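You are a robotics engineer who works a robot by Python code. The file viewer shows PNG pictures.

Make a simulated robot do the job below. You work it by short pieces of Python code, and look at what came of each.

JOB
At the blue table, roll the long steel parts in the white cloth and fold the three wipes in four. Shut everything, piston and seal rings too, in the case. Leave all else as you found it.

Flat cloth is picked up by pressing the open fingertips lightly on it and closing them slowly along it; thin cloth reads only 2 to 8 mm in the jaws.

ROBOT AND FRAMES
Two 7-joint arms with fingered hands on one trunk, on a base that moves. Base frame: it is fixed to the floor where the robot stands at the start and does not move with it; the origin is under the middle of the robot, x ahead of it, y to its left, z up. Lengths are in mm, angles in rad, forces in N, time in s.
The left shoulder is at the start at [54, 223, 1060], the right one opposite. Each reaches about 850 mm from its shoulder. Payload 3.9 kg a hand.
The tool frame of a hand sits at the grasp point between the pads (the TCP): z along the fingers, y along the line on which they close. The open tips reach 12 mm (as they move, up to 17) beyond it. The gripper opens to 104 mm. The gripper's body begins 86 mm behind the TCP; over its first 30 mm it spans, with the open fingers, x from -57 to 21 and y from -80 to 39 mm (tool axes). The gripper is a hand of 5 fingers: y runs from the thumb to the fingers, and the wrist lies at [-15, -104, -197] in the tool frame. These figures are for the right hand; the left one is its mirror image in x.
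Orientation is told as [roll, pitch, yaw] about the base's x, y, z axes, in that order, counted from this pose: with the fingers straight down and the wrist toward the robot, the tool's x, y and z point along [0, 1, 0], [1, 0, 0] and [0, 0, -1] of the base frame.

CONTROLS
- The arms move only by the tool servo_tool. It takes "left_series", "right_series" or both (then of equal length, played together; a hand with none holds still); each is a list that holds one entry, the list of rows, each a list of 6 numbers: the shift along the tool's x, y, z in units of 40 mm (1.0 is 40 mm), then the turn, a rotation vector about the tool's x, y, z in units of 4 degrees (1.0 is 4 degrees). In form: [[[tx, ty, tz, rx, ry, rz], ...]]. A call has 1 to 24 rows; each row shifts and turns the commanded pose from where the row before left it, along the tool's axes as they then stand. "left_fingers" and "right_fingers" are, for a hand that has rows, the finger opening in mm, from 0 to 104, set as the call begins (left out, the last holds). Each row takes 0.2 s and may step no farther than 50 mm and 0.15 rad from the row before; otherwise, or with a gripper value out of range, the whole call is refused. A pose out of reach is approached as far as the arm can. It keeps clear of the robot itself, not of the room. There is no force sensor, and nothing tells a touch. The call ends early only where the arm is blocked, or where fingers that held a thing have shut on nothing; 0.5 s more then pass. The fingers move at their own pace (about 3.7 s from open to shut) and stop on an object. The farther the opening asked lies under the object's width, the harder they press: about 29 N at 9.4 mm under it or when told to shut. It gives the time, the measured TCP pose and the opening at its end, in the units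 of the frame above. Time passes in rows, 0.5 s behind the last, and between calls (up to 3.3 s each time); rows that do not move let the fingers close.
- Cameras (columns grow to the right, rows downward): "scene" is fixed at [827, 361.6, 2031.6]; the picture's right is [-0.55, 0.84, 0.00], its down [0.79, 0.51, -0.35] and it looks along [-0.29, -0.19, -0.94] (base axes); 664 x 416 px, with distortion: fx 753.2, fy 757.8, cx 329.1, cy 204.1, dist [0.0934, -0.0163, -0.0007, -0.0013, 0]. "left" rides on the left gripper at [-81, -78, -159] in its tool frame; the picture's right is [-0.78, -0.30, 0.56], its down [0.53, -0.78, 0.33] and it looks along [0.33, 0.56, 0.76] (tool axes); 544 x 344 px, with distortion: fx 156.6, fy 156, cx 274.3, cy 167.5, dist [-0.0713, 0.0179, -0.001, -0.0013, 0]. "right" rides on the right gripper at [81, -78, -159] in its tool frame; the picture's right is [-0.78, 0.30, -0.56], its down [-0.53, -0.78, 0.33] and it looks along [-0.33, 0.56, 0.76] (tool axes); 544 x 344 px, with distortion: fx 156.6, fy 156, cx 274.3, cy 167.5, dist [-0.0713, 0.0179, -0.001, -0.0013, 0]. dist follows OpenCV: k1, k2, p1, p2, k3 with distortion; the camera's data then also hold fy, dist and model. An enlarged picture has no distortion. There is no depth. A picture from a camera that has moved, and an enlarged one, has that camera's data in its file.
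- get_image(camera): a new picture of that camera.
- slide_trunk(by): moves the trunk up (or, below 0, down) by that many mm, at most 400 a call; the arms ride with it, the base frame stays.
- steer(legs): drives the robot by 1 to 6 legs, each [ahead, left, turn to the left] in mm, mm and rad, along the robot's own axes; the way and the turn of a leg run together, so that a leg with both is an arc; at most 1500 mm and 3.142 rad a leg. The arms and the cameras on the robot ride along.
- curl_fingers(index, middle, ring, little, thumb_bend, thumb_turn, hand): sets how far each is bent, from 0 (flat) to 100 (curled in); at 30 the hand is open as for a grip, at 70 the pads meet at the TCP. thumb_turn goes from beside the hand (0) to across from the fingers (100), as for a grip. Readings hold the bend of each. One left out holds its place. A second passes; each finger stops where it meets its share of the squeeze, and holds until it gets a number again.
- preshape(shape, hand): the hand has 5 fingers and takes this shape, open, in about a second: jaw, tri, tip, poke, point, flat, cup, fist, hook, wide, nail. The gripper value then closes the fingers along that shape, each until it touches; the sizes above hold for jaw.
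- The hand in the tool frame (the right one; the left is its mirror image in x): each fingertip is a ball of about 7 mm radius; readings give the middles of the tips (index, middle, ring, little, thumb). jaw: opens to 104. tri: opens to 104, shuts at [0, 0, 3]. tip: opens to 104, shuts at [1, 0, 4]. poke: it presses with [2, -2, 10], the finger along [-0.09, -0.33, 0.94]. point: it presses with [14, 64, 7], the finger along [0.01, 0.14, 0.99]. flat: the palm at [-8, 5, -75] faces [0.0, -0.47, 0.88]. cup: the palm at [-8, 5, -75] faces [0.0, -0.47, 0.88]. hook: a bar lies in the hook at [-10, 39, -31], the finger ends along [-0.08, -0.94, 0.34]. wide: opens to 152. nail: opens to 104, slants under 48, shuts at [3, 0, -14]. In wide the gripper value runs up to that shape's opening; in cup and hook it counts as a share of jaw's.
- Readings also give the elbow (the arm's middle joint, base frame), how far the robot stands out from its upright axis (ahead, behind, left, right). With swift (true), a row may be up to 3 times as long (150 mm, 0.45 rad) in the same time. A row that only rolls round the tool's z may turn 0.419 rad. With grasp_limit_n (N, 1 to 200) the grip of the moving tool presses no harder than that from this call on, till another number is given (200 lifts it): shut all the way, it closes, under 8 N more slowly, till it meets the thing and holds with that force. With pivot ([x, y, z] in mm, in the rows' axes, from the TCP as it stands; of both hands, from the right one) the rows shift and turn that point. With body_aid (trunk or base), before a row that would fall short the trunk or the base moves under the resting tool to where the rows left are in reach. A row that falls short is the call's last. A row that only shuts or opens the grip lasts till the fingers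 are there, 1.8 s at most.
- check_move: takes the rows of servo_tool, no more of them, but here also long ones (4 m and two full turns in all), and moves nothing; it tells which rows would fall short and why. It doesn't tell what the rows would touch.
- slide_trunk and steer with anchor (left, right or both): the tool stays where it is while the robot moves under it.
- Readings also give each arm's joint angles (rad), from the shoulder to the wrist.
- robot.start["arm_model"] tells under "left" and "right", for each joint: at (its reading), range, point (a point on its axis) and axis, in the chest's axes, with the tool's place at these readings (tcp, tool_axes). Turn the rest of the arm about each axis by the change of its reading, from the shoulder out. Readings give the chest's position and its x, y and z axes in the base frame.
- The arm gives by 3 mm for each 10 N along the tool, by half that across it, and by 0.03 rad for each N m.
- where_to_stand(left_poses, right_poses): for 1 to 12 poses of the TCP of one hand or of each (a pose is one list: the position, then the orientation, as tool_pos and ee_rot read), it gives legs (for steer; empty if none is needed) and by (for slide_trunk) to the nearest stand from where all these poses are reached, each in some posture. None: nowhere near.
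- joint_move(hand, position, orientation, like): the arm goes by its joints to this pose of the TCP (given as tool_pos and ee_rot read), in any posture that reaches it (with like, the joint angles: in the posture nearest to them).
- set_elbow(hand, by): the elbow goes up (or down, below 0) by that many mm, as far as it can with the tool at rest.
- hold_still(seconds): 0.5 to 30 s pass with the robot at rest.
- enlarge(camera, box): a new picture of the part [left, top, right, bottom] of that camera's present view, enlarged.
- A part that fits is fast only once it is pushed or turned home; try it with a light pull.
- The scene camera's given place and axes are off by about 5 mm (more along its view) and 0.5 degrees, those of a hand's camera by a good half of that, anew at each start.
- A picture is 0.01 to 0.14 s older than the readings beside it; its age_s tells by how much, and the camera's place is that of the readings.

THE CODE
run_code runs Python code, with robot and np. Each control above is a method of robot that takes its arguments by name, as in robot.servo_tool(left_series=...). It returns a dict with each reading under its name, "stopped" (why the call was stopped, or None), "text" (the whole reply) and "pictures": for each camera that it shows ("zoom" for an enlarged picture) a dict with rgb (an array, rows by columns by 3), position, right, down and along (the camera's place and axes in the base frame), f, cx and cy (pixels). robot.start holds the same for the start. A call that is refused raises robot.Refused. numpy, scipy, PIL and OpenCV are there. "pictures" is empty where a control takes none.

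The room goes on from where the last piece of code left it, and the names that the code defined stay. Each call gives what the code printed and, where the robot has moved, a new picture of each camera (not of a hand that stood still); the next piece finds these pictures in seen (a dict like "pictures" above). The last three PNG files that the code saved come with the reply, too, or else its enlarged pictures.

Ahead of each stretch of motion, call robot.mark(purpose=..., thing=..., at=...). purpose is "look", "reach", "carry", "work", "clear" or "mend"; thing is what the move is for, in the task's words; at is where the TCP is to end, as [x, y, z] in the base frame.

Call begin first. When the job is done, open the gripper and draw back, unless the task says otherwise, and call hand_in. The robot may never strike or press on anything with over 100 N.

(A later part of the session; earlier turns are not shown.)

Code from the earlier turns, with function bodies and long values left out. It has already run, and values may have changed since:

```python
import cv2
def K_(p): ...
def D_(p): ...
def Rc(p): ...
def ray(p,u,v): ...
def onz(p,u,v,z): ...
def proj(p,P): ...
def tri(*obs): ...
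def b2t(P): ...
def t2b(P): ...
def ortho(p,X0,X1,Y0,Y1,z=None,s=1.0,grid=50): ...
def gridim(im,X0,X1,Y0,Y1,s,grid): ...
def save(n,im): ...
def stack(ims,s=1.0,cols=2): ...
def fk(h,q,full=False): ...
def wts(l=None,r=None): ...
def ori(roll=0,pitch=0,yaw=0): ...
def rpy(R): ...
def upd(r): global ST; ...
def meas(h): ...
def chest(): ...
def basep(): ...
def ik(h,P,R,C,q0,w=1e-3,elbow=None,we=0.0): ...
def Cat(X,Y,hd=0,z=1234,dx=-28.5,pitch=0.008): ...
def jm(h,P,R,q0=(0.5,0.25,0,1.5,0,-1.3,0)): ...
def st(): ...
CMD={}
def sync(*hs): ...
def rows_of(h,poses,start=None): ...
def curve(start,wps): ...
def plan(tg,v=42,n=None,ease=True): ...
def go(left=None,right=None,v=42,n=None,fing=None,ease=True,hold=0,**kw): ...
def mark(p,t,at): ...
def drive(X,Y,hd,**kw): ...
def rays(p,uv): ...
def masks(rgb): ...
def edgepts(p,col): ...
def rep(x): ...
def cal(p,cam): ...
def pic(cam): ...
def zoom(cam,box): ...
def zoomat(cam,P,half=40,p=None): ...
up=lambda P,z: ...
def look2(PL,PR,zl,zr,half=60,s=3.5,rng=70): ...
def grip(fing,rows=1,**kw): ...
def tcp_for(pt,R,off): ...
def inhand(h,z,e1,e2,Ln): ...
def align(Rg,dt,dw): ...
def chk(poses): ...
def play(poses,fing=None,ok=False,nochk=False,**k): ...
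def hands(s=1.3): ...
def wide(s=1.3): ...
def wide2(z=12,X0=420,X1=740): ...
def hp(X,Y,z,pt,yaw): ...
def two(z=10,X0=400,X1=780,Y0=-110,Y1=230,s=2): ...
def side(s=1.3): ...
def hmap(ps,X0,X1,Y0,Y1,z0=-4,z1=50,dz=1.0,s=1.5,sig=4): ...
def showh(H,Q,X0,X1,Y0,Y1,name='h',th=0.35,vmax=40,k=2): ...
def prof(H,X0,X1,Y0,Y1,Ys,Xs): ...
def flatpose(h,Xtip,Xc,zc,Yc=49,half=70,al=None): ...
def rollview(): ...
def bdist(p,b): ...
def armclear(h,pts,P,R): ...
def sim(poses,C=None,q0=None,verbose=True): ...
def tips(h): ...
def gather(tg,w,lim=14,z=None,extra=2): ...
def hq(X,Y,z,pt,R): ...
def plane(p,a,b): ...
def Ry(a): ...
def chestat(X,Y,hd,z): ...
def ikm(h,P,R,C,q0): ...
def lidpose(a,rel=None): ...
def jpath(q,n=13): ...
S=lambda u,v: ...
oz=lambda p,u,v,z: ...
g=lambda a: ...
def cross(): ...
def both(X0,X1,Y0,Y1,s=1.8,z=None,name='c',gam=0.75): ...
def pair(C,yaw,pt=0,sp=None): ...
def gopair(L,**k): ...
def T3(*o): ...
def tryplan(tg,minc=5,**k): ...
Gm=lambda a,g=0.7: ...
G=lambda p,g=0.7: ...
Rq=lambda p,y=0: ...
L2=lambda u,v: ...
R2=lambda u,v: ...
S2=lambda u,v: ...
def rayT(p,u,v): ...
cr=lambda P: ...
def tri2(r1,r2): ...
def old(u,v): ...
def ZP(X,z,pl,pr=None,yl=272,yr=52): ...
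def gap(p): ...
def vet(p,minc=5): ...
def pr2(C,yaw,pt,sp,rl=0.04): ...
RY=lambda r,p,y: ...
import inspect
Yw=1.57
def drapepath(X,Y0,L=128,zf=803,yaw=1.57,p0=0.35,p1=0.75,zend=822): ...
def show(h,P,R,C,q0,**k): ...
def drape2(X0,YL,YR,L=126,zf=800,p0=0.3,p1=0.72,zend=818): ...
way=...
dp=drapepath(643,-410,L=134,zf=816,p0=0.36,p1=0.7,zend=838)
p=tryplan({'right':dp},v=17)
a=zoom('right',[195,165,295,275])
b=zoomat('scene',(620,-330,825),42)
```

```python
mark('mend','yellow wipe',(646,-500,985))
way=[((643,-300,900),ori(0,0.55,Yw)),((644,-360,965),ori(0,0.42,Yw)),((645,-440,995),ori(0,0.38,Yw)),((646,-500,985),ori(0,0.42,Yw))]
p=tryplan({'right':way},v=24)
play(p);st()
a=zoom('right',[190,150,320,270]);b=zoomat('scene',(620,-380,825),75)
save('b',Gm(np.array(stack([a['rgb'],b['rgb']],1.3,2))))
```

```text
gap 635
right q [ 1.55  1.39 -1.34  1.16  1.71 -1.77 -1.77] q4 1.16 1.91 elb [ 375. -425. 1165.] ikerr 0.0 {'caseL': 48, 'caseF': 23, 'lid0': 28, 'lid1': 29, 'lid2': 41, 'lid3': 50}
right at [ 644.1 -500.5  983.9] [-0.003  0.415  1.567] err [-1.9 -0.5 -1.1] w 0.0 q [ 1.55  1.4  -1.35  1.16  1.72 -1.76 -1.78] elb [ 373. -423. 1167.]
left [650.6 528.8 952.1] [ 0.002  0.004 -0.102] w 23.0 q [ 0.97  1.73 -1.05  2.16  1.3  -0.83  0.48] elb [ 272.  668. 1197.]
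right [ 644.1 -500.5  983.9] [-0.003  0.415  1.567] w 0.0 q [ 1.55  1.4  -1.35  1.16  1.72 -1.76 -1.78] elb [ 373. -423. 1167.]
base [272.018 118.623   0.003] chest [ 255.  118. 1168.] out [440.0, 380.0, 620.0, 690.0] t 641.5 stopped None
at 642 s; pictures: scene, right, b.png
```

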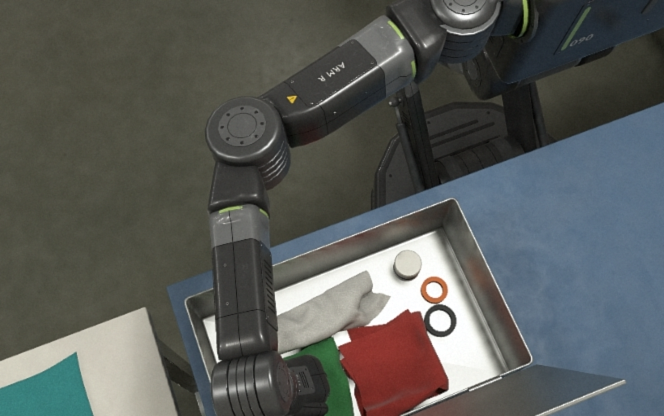

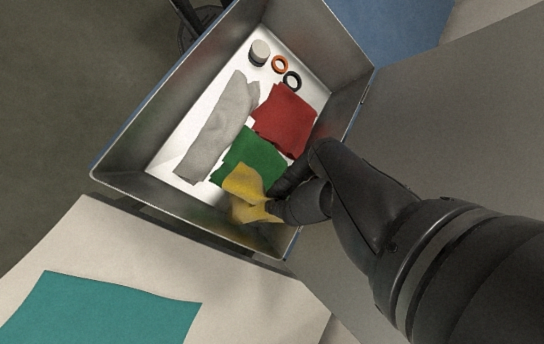

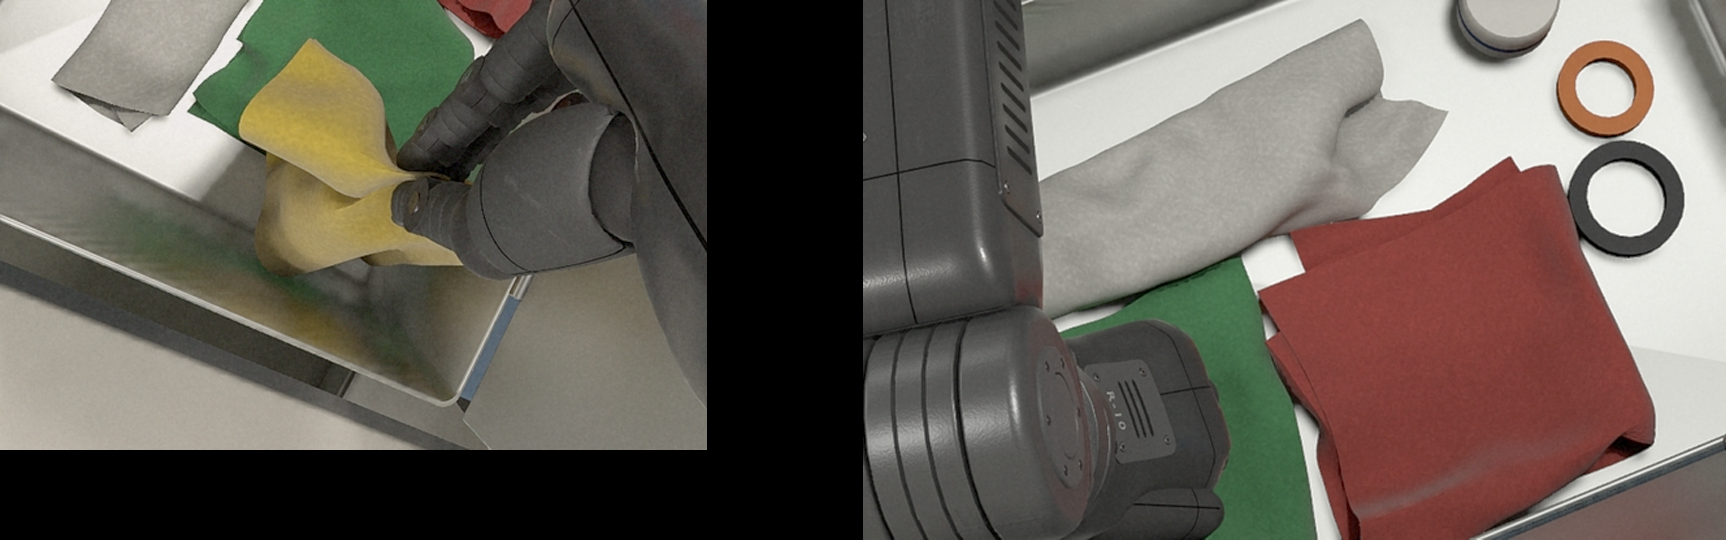

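```python
mark('mend','yellow wipe',(644,-370,885))
way=[((646,-505,945),ori(0,0.5,Yw)),((646,-480,915),ori(0,0.6,Yw)),((645,-430,895),ori(0,0.7,Yw)),((644,-365,885),ori(0,0.75,Yw))]
p=tryplan({'right':way},v=17)
play(p);st()
a=zoom('right',[170,150,320,290]);b=zoomat('scene',(620,-410,835),65)
save('b',Gm(np.array(stack([a['rgb'],b['rgb']],1.3,2))))
```

```text
gap 700
right q [ 1.38  1.36 -1.5   1.81  1.39 -1.47 -1.09] q4 1.17 1.81 elb [ 383. -423. 1146.] ikerr 0.0 {'caseF': 29, 'lid0': 26, 'lid1': 33, 'lid2': 38, 'lid3': 50}
right at [ 642.2 -364.8  884.4] [-0.009  0.747  1.561] err [-1.8  0.2 -0.6] w 0.0 q [ 1.32  1.37 -1.44  1.82  1.38 -1.47 -1.1 ] elb [ 379. -422. 1144.]
left [650.6 529.2 951.6] [ 0.002  0.004 -0.102] w 23.0 q [ 0.97  1.73 -1.05  2.16  1.3  -0.83  0.48] elb [ 272.  668. 1196.]
right [ 642.2 -364.8  884.4] [-0.009  0.747  1.561] w 0.0 q [ 1.32  1.37 -1.44  1.82  1.38 -1.47 -1.1 ] elb [ 379. -422. 1144.]
base [272.018 118.623   0.003] chest [ 255.  118. 1168.] out [440.0, 380.0, 620.0, 600.0] t 645.3 stopped None
at 645 s; pictures: scene, right, b.png
```

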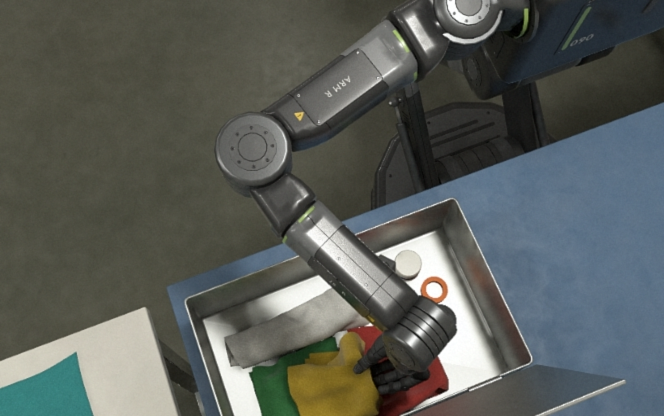

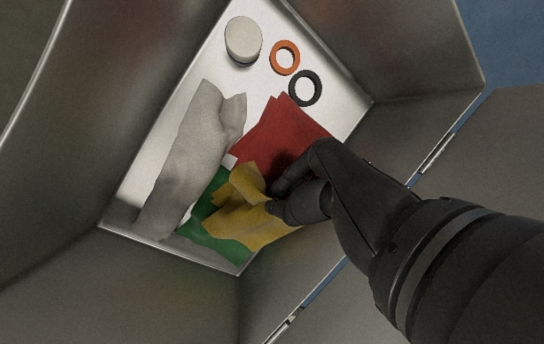

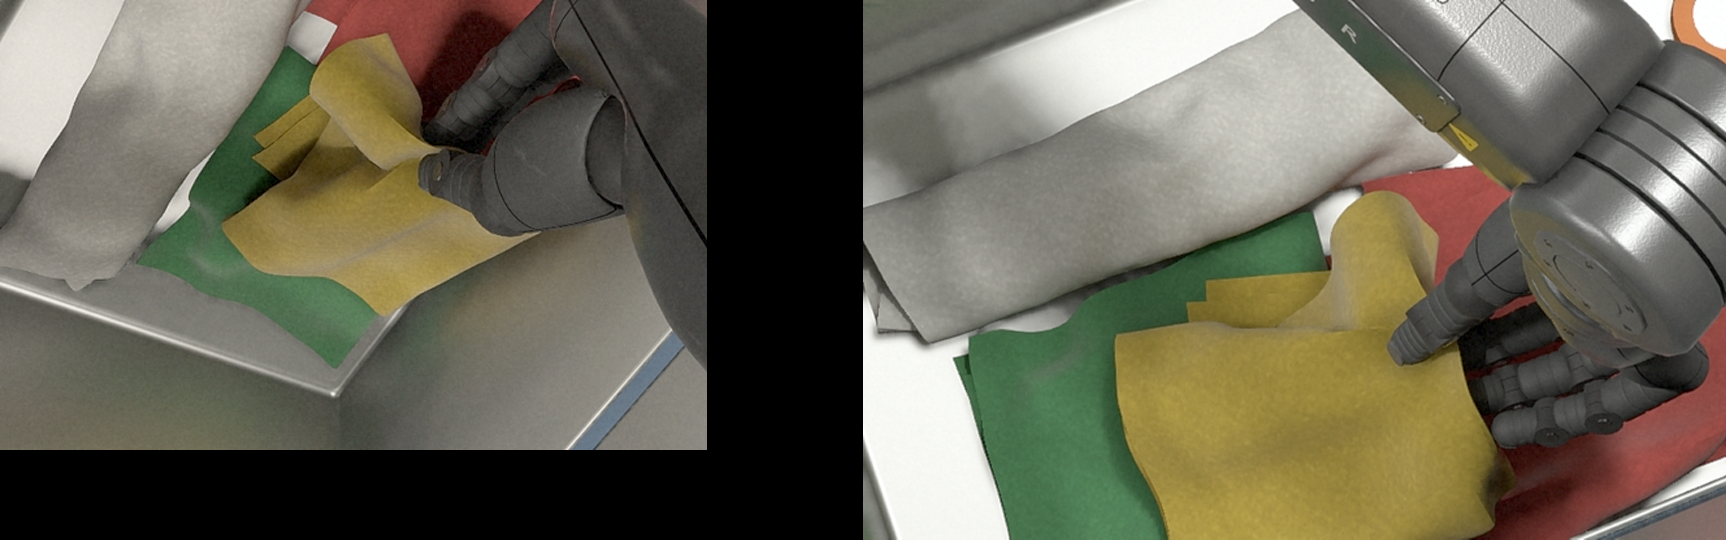

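```python
mark('carry','yellow wipe',(643,-274,846))
way=[((644,-320,876),ori(0,0.75,Yw)),((644,-288,860),ori(0,0.73,Yw)),((644,-272,846),ori(0,0.7,Yw))]
p=tryplan({'right':way},v=15)
play(p);st()
a=zoom('right',[170,150,320,290]);b=zoomat('scene',(620,-340,825),65)
save('b',Gm(np.array(stack([a['rgb'],b['rgb']],1.3,2))))
save('c',np.hstack([ortho(G(a),540,760,-480,-200,z=820,s=2.5,grid=20),ortho(G(b),540,760,-480,-200,z=820,s=2.5,grid=20)]))
```

```text
gap 620
right q [ 1.26  1.21 -1.47  1.91  1.33 -1.43 -0.84] q4 1.83 1.92 elb [ 423. -406. 1121.] ikerr 0.0 {'caseL': 36, 'caseF': 21, 'lid0': 27, 'lid1': 28, 'lid2': 40, 'lid3': 59}
right at [ 642.6 -272.2  844.6] [-0.005  0.698  1.561] err [-1.4 -0.2 -1.4] w 0.0 q [ 1.29  1.22 -1.52  1.92  1.34 -1.41 -0.84] elb [ 421. -406. 1126.]
left [650.7 529.5 951.4] [ 0.002  0.004 -0.102] w 23.0 q [ 0.97  1.73 -1.05  2.16  1.3  -0.83  0.48] elb [ 272.  668. 1196.]
right [ 642.6 -272.2  844.6] [-0.005  0.698  1.561] w 0.0 q [ 1.29  1.22 -1.52  1.92  1.34 -1.41 -0.84] elb [ 421. -406. 1126.]
base [272.018 118.623   0.003] chest [ 256.  119. 1168.] out [440.0, 380.0, 620.0, 590.0] t 648.0 stopped None
at 648 s; pictures: scene, right, b.png, c.png
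```

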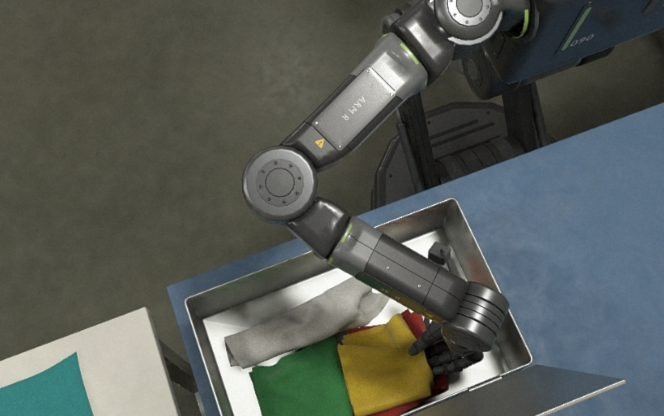

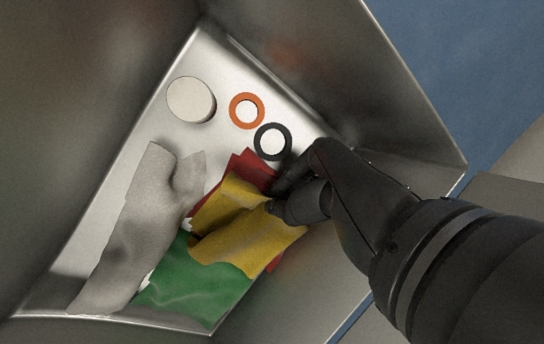

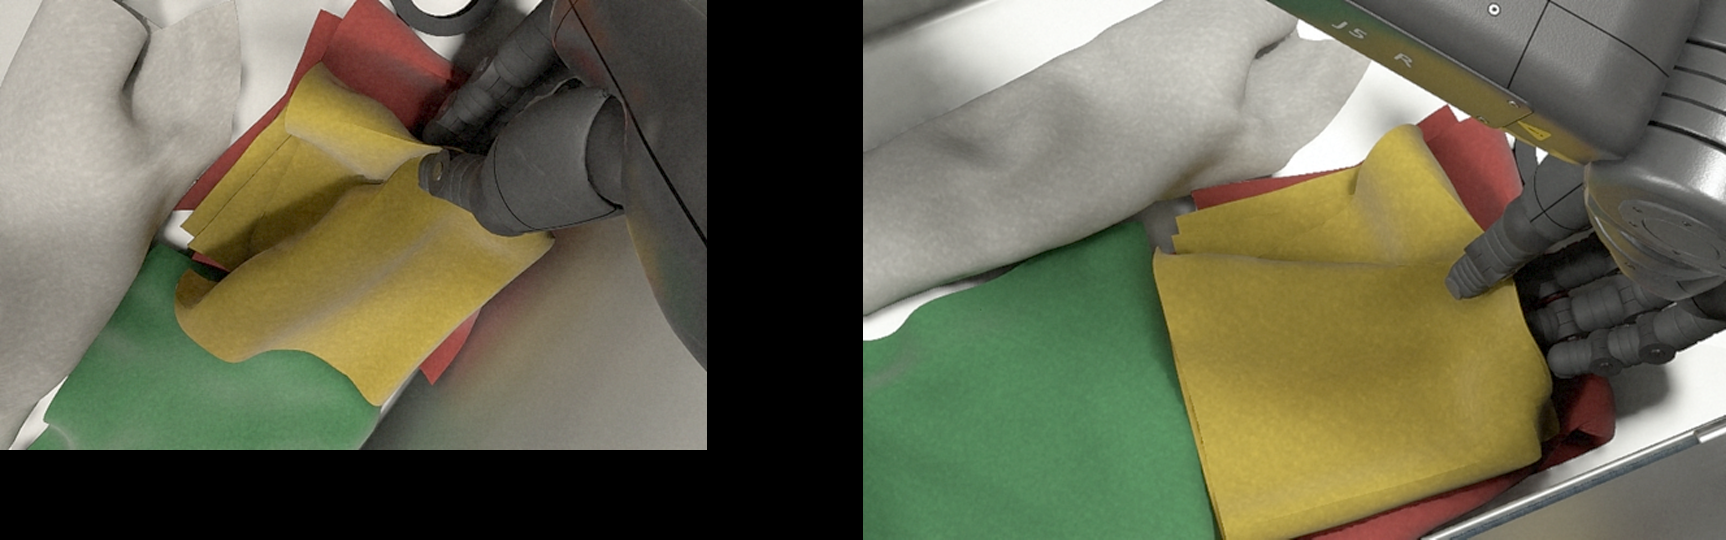

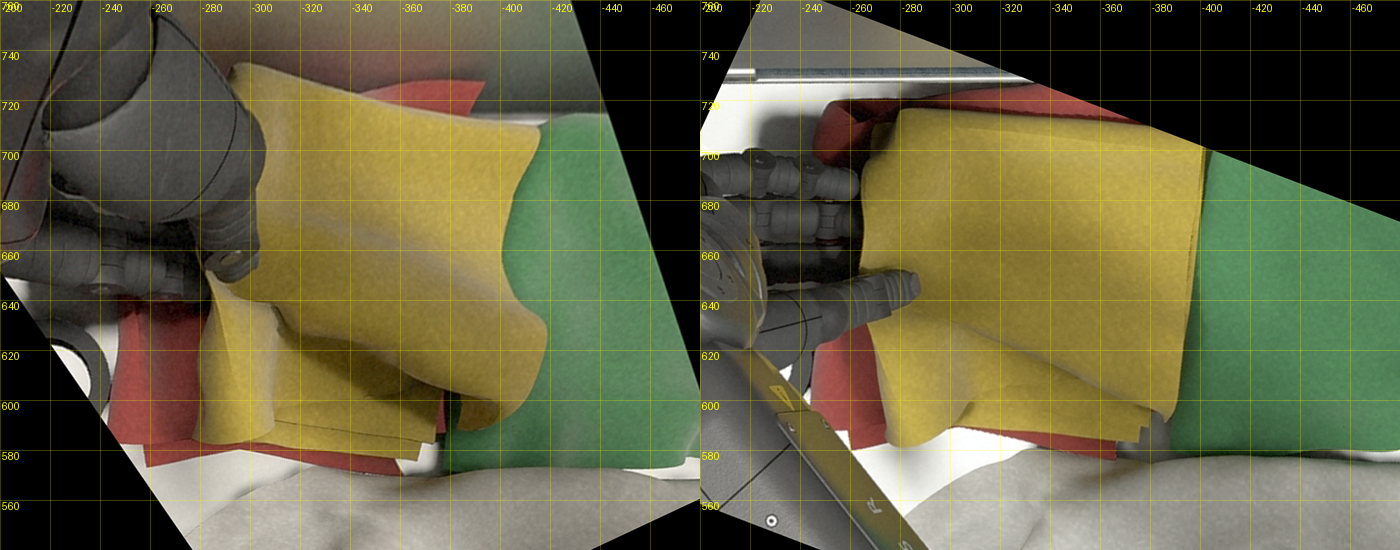

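```python
P,R=CMD['right'];P=np.array(P)
play(tryplan({'right':[(P+[0,8,-5],R)]},v=6))
P,R=CMD['right'];P=np.array(P)
mark('clear','yellow wipe',(625,-222,940))
play({'right':[(P+[0,0.5,1],R),(P+[0,1,2],R),(P+[0,1.5,3],R)]},fing={'right':20},ok=True)
P,R=CMD['right'];P=np.array(P)
p=tryplan({'right':[(P-R[:,2]*36+[0,0,6],R),((628,-226,935),ori(0,0.4,1.5))]},v=25)
play(p,ok=True);st()
a=zoom('right',[170,165,320,305]);b=zoomat('scene',(620,-340,825),65)
save('b',Gm(np.array(stack([a['rgb'],b['rgb']],1.3,2))))
save('c',np.hstack([ortho(G(a),540,760,-480,-200,z=820,s=2.5,grid=20),ortho(G(b),540,760,-480,-200,z=820,s=2.5,grid=20)]))
```

```text
gap 612
right q [ 1.29  1.19 -1.52  1.92  1.33 -1.41 -0.82] q4 1.92 1.92 elb [ 428. -403. 1122.] ikerr 0.0 {'caseL': 28, 'caseF': 21, 'lid0': 28, 'lid1': 28, 'lid2': 41}
right at [ 642.3 -264.2  839.8] [-0.003  0.7    1.561] err [-1.7 -0.2 -1.2] w 0.0 q [ 1.28  1.2  -1.52  1.92  1.32 -1.4  -0.81] elb [ 426. -402. 1123.]
right at [ 642.3 -262.4  843. ] [-0.003  0.7    1.561] err [-1.7  0.1 -1. ] w 21.3 q [ 1.29  1.2  -1.52  1.93  1.33 -1.41 -0.81] elb [ 427. -403. 1124.]
gap 587
right q [ 1.41  1.33 -1.36  2.    1.71 -1.43 -0.84] q4 1.95 2.0 elb [ 393. -419. 1149.] ikerr 0.0 {'caseL': 10, 'caseF': 22, 'lid0': 27, 'lid1': 28, 'lid2': 40, 'lid3': 56}
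right at [ 626.7 -226.2  934.6] [-0.002  0.398  1.495] err [-1.3 -0.2 -0.4] w 19.7 q [ 1.38  1.34 -1.33  2.01  1.71 -1.43 -0.84] elb [ 390. -418. 1149.]
left [650.4 529.4 951.6] [ 0.002  0.004 -0.102] w 23.0 q [ 0.97  1.73 -1.05  2.16  1.3  -0.83  0.48] elb [ 272.  668. 1196.]
right [ 626.7 -226.2  934.6] [-0.002  0.398  1.495] w 19.7 q [ 1.38  1.34 -1.33  2.01  1.71 -1.43 -0.84] elb [ 390. -418. 1149.]
base [272.018 118.623   0.003] chest [ 255.  118. 1168.] out [440.0, 380.0, 620.0, 610.0] t 651.9 stopped None
at 652 s; pictures: scene, right, b.png, c.png
```

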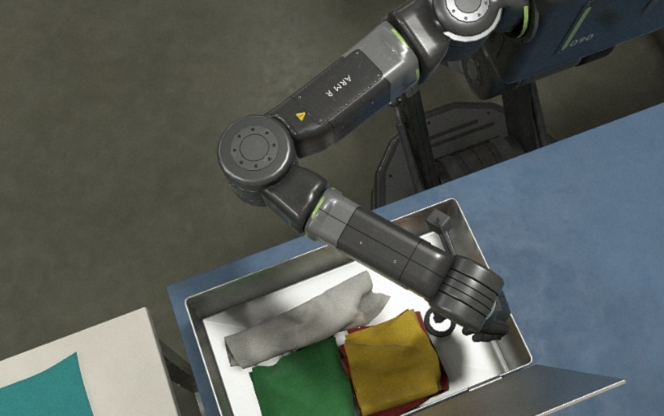

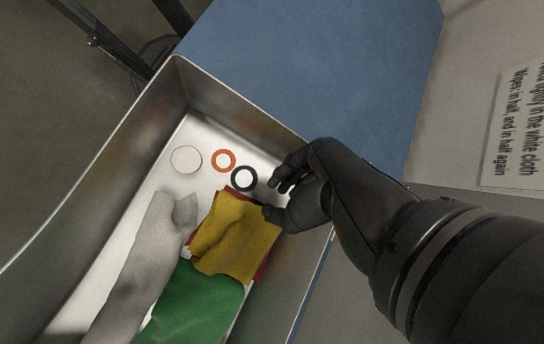

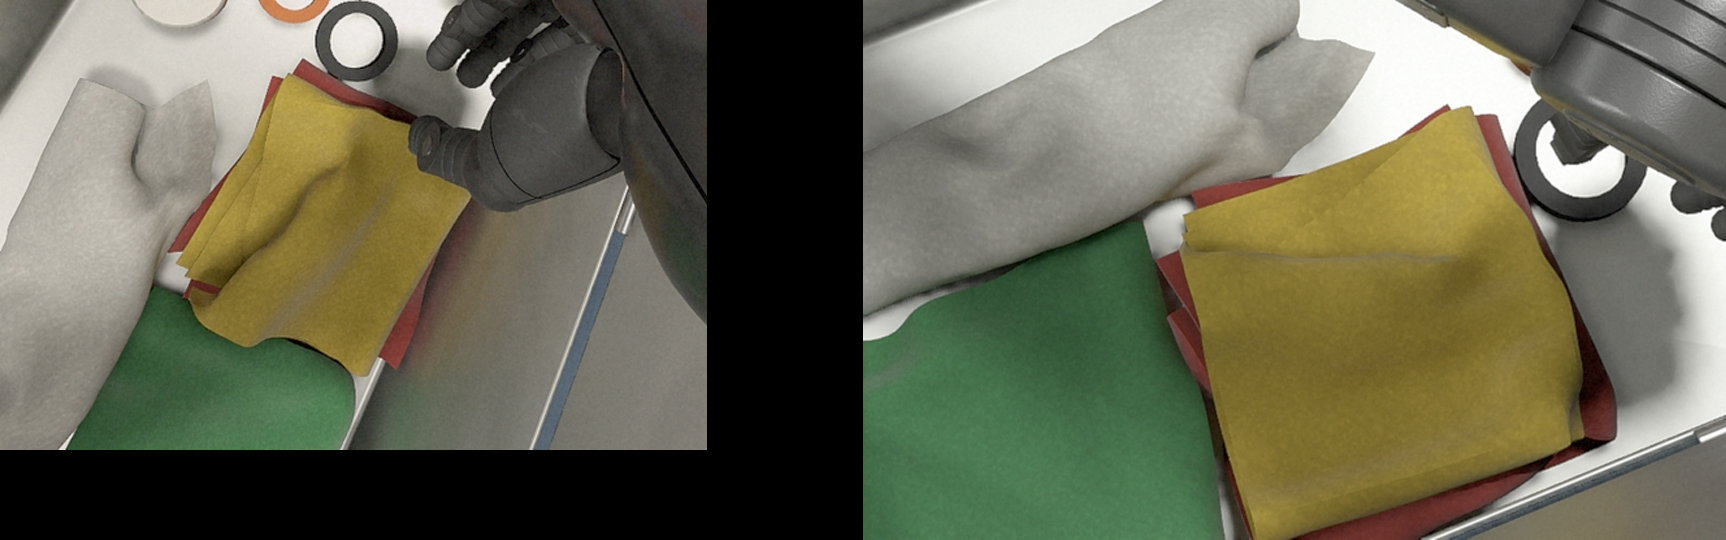

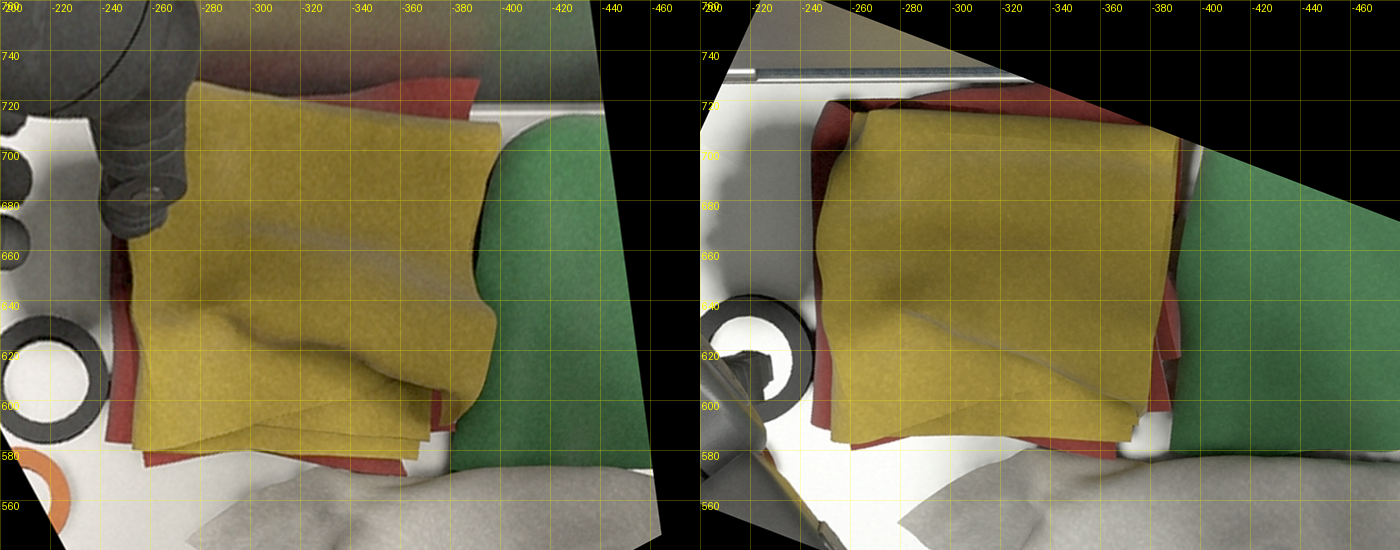

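```python
a=zoom('right',[180,235,250,290]);save('b',cv2.resize(Gm(a['rgb']),None,fx=2,fy=2,interpolation=cv2.INTER_CUBIC));print(a['rgb'].shape,b2t(a['position']))
b=zoomat('scene',(610,-370,830),30);save('a',Gm(b['rgb']));print(b2t(b['position']))
```

```text
(346, 544, 3) [ 543.301 -231.518 1107.76 ]
[ 776.028 -469.828 2031.46 ]
at 652 s; pictures: b.png, a.png
```

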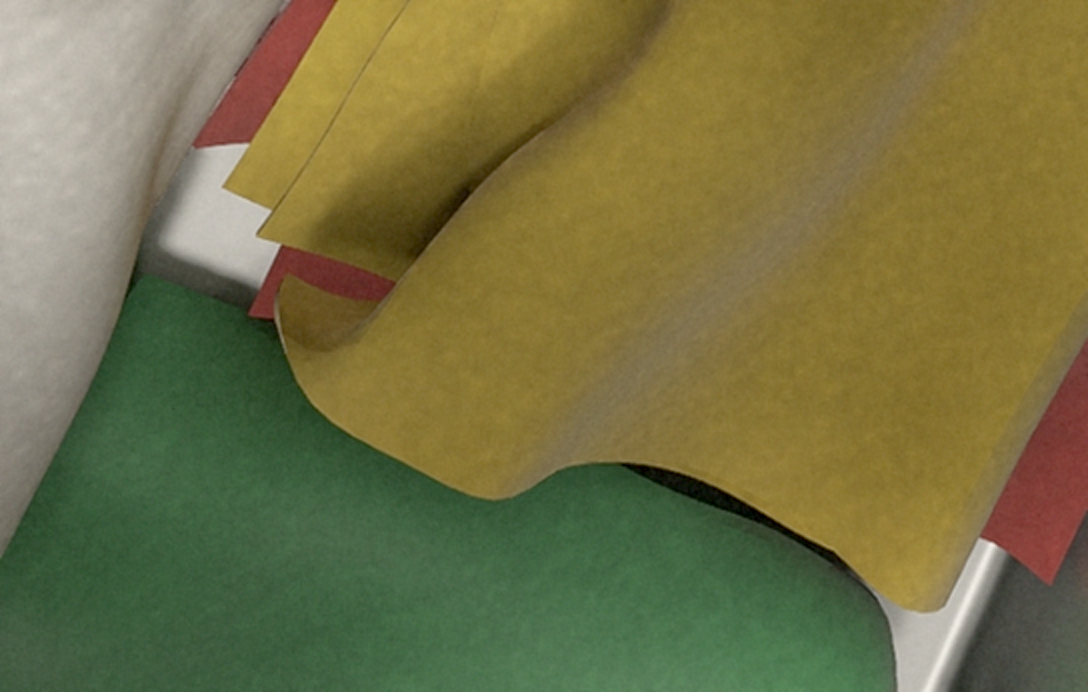

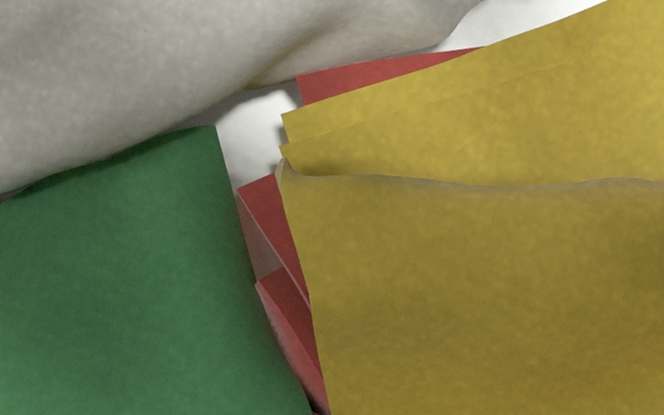

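```python
uc=[oz(a,223/2,187/2,813),oz(a,257/2,236/2,815)];us=[oz(b,280,114,813),oz(b,279,145,815)];print(np.round(uc,1),np.round(us,1))
off=np.mean(np.array(uc)-np.array(us),0);print(off)
oS=b2t(b['position'])+off
s1=oz(b,283,180,820)+off;s2=oz(b,326,410,820)+off;n=np.cross(s1-oS,s2-oS);n/=np.linalg.norm(n)
oR_=b2t(a['position'])
for u,v in [(288,275),(277,318),(310,400),(400,455),(490,497),(560,468),(630,462),(760,510),(860,575),(935,610)]:
    d=oz(a,u/2,v/2,800)-oR_;t=n@(s1-oR_)/(n@d);print((u,v),np.round(oR_+t*d,1))
```

```text
[[ 577.  -370.3  813. ]
 [ 584.4 -374.4  815. ]] [[ 582.1 -371.9  813. ]
 [ 589.  -374.9  815. ]]
[-4.838  1.067  0.   ]
(288, 275) [ 590.2 -375.8  820.1]
(277, 318) [ 590.  -376.3  830.4]
(310, 400) [ 596.8 -378.2  843.3]
(400, 455) [ 610.6 -380.9  845.5]
(490, 497) [ 624.6 -383.6  845.3]
(560, 468) [ 636.1 -385.1  832.7]
(630, 462) [ 648.9 -387.1  823.7]
(760, 510) [ 673.8 -391.6  819.7]
(860, 575) [ 693.  -395.4  823.3]
(935, 610) [ 708.5 -398.3  822.7]
at 652 s; pictures: none, as the robot has not moved
```

```python
Rh=ori(0,-0.28,1.62);TH_=np.array([0.5,-37.5,3.2])
def thp(T,R=Rh): return (np.array(T,float)-R@TH_,R)
mark('work','yellow wipe',thp((570,-371,835))[0])
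way=[((622,-300,925),ori(0,0.05,1.56)),thp((614,-404,868)),thp((613,-398,839))]
p=tryplan({'right':way},v=26)
play(p,fing={'right':60},ok=True);st();print(tips('right'))
a=zoom('right',[190,160,320,280]);b=zoomat('scene',(620,-350,825),55)
save('b',Gm(np.array(stack([a['rgb'],b['rgb']],1.3,2))))
```

```text
gap 622
right q [ 1.09  1.38 -1.43  1.13  2.51 -1.57 -2.06] q4 1.13 1.97 elb [ 369. -424. 1126.] ikerr 0.0 {'case': 54, 'caseR': 39, 'caseF': 51, 'lid0': 42, 'lid1': 52, 'lid2': 60}
right at [ 609.7 -363.1  851.5] [-0.002 -0.283  1.617] err [-2.  -0.2 -0.9] w 58.9 q [ 1.14  1.38 -1.51  1.13  2.53 -1.57 -2.08] elb [ 370. -423. 1130.]
left [650.5 528.8 951.8] [ 0.002  0.004 -0.102] w 23.0 q [ 0.97  1.74 -1.05  2.16  1.3  -0.83  0.48] elb [ 271.  667. 1196.]
right [ 609.7 -363.1  851.5] [-0.002 -0.283  1.617] w 58.9 q [ 1.14  1.38 -1.51  1.13  2.53 -1.57 -2.08] elb [ 370. -423. 1130.]
base [272.018 118.623   0.003] chest [ 256.  118. 1167.] out [440.0, 380.0, 620.0, 700.0] t 655.1 stopped None
[[ 602.1 -327.1  858.2]
 [ 620.  -325.8  858.1]
 [ 636.1 -324.7  862.3]
 [ 650.9 -326.3  873.4]
 [ 611.9 -398.3  838.2]]
at 655 s; pictures: scene, right, b.png
```

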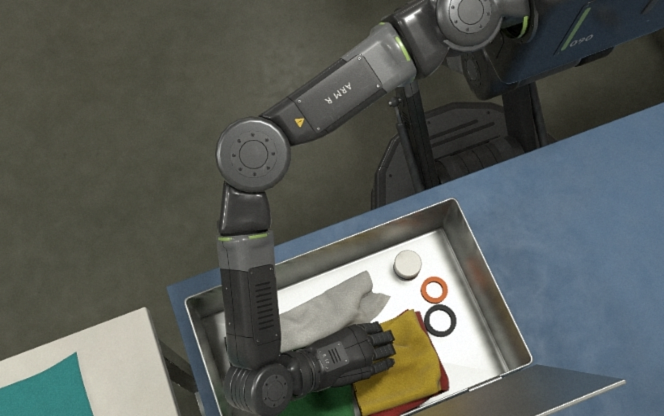

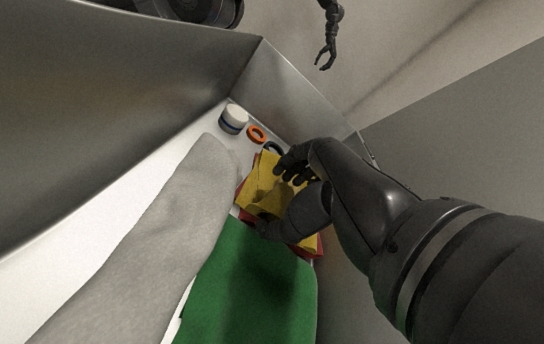

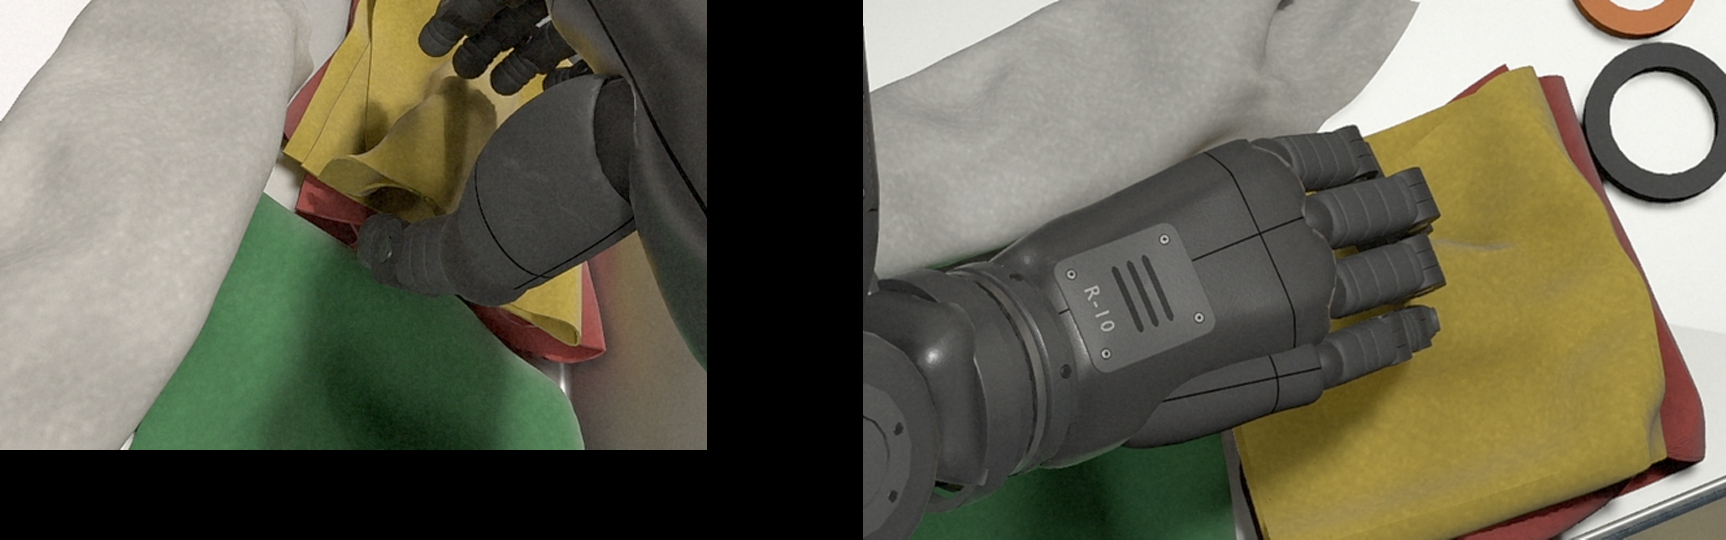

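```python
a=zoom('right',[235,195,295,240]);save('b',cv2.resize(Gm(a['rgb'],0.55) if 'g' in inspect.signature(Gm).parameters else Gm(a['rgb']),None,fx=2,fy=2,interpolation=cv2.INTER_CUBIC))
for T in [(590,-376,820),(597,-378,843),(625,-384,845),(649,-387,824),(612,-381,829)]:
    print(T,np.round(proj(a,t2b(T))[0]*2))
```

```text
(590, -376, 820) [256. 189.]
(597, -378, 843) [474. 139.]
(625, -384, 845) [756. 368.]
(649, -387, 824) [809. 614.]
(612, -381, 829) [516. 328.]
at 655 s; pictures: b.png
```

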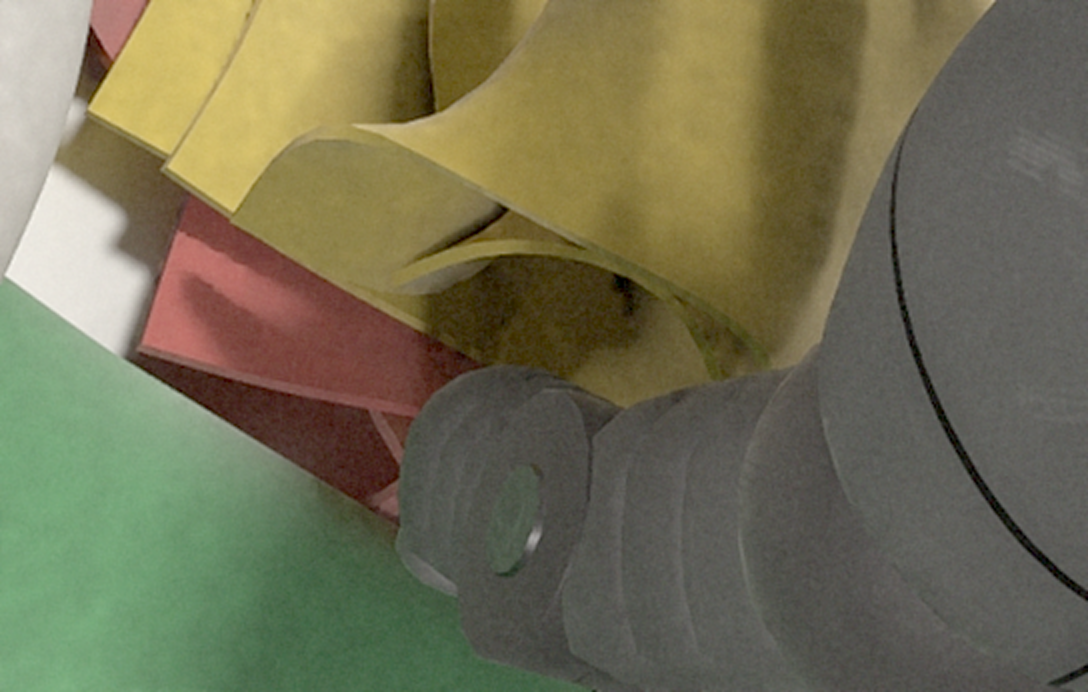

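```python
o=np.array([1.3,0.3,0.8])
way=[thp(np.array(T)+o) for T in [(620,-392,830),(620,-372,827.5),(604,-370,827.5),(586,-370,829),(575,-371,833)]]
p=tryplan({'right':way},v=8)
play(p,ok=True);st();print(tips('right'))
a=zoom('right',[200,160,320,260]);save('b',cv2.resize(Gm(a['rgb']),None,fx=2,fy=2,interpolation=cv2.INTER_CUBIC))
```

```text
gap 765
right q [ 1.1   1.5  -1.53  1.38  2.55 -1.43 -2.06] q4 1.11 1.38 elb [ 333. -433. 1144.] ikerr 0.0 {'case': 22, 'caseR': 37, 'caseF': 43, 'lid0': 33, 'lid1': 45}
right at [ 573.5 -335.4  846.5] [-0.002 -0.283  1.617] err [-1.6  0.2 -0.7] w 58.9 q [ 1.06  1.51 -1.5   1.37  2.55 -1.43 -2.07] elb [ 333. -430. 1145.]
left [650.3 528.9 951.9] [ 0.002  0.004 -0.102] w 23.0 q [ 0.97  1.74 -1.05  2.16  1.3  -0.83  0.48] elb [ 271.  667. 1196.]
right [ 573.5 -335.4  846.5] [-0.002 -0.283  1.617] w 58.9 q [ 1.06  1.51 -1.5   1.37  2.55 -1.43 -2.07] elb [ 333. -430. 1145.]
base [272.018 118.623   0.003] chest [ 255.  118. 1167.] out [440.0, 380.0, 620.0, 670.0] t 657.8 stopped None
[[ 565.8 -299.4  853.2]
 [ 583.8 -298.1  853.1]
 [ 599.8 -297.   857.3]
 [ 614.6 -298.6  868.4]
 [ 575.6 -370.6  833.2]]
at 658 s; pictures: scene, right, b.png
```

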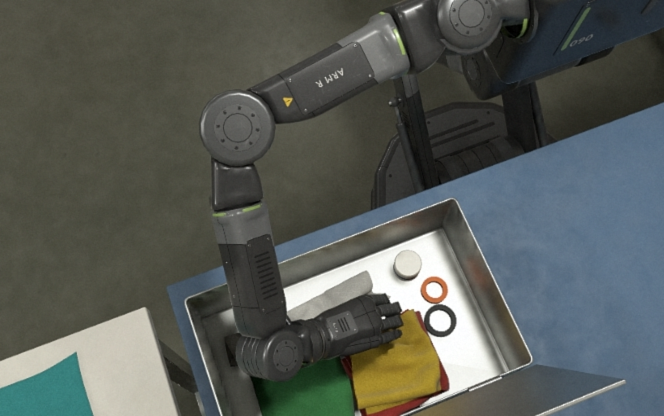

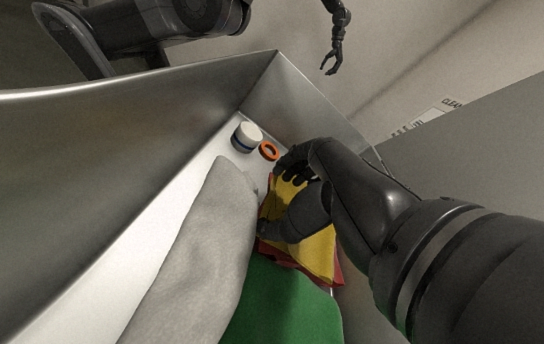

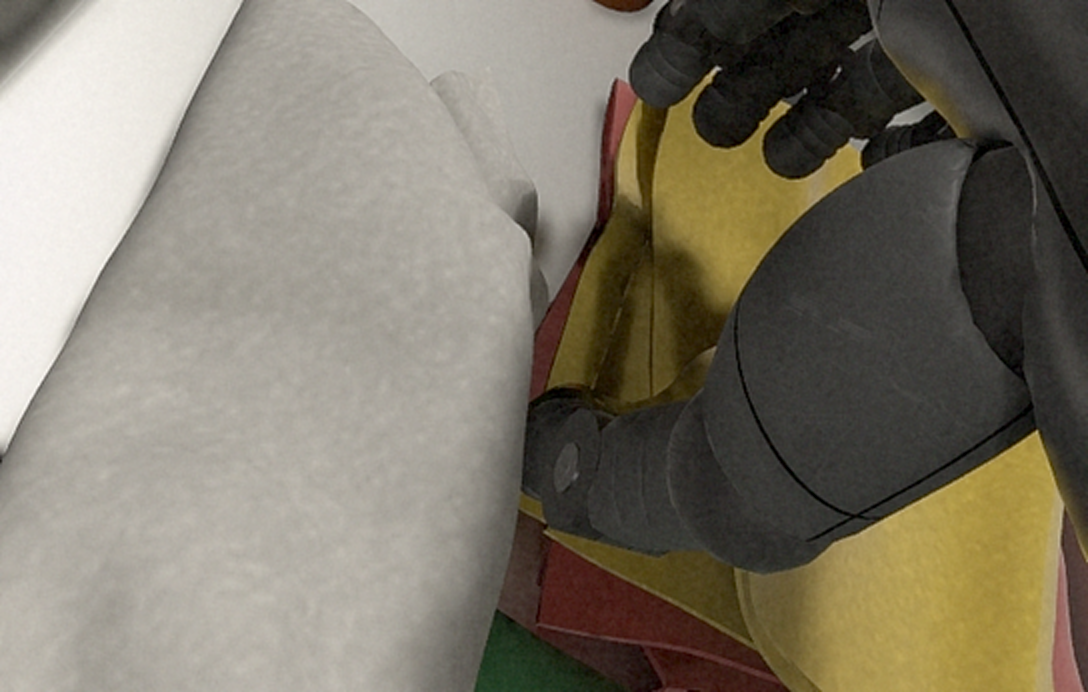

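```python
mark('clear','yellow wipe',(610,-280,950))
way=[thp((577,-385,858)),((600,-310,915),ori(0,-0.02,1.55)),((615,-262,955),ori(0,0.15,1.45))]
p=tryplan({'right':way},v=24)
play(p,fing={'right':30},ok=True);st()
a=zoomat('right',(630,-340,825),70);b=zoomat('scene',(620,-340,825),65)
save('b',Gm(np.array(stack([a['rgb'],b['rgb']],1.3,2))))
save('c',np.hstack([ortho(G(a),540,760,-480,-200,z=820,s=2.5,grid=20),ortho(G(b),540,760,-480,-200,z=820,s=2.5,grid=20)]))
```

```text
gap 653
right q [ 1.32  1.51 -1.26  1.9   2.   -1.36 -1.1 ] q4 1.36 1.9 elb [ 334. -433. 1159.] ikerr 0.0 {'case': 33, 'caseR': 57, 'lid0': 69, 'lid1': 69}
right at [ 613.4 -262.   954.5] [-0.002  0.148  1.443] err [-1.6  0.  -0.5] w 28.1 q [ 1.28  1.52 -1.22  1.91  2.   -1.35 -1.11] elb [ 331. -431. 1161.]
left [650.4 529.1 951.7] [ 0.002  0.004 -0.102] w 23.0 q [ 0.97  1.74 -1.05  2.17  1.3  -0.83  0.48] elb [ 272.  668. 1196.]
right [ 613.4 -262.   954.5] [-0.002  0.148  1.443] w 28.1 q [ 1.28  1.52 -1.22  1.91  2.   -1.35 -1.11] elb [ 331. -431. 1161.]
base [272.018 118.623   0.003] chest [ 255.  118. 1167.] out [440.0, 380.0, 620.0, 610.0] t 660.8 stopped None
at 661 s; pictures: scene, right, b.png, c.png
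```

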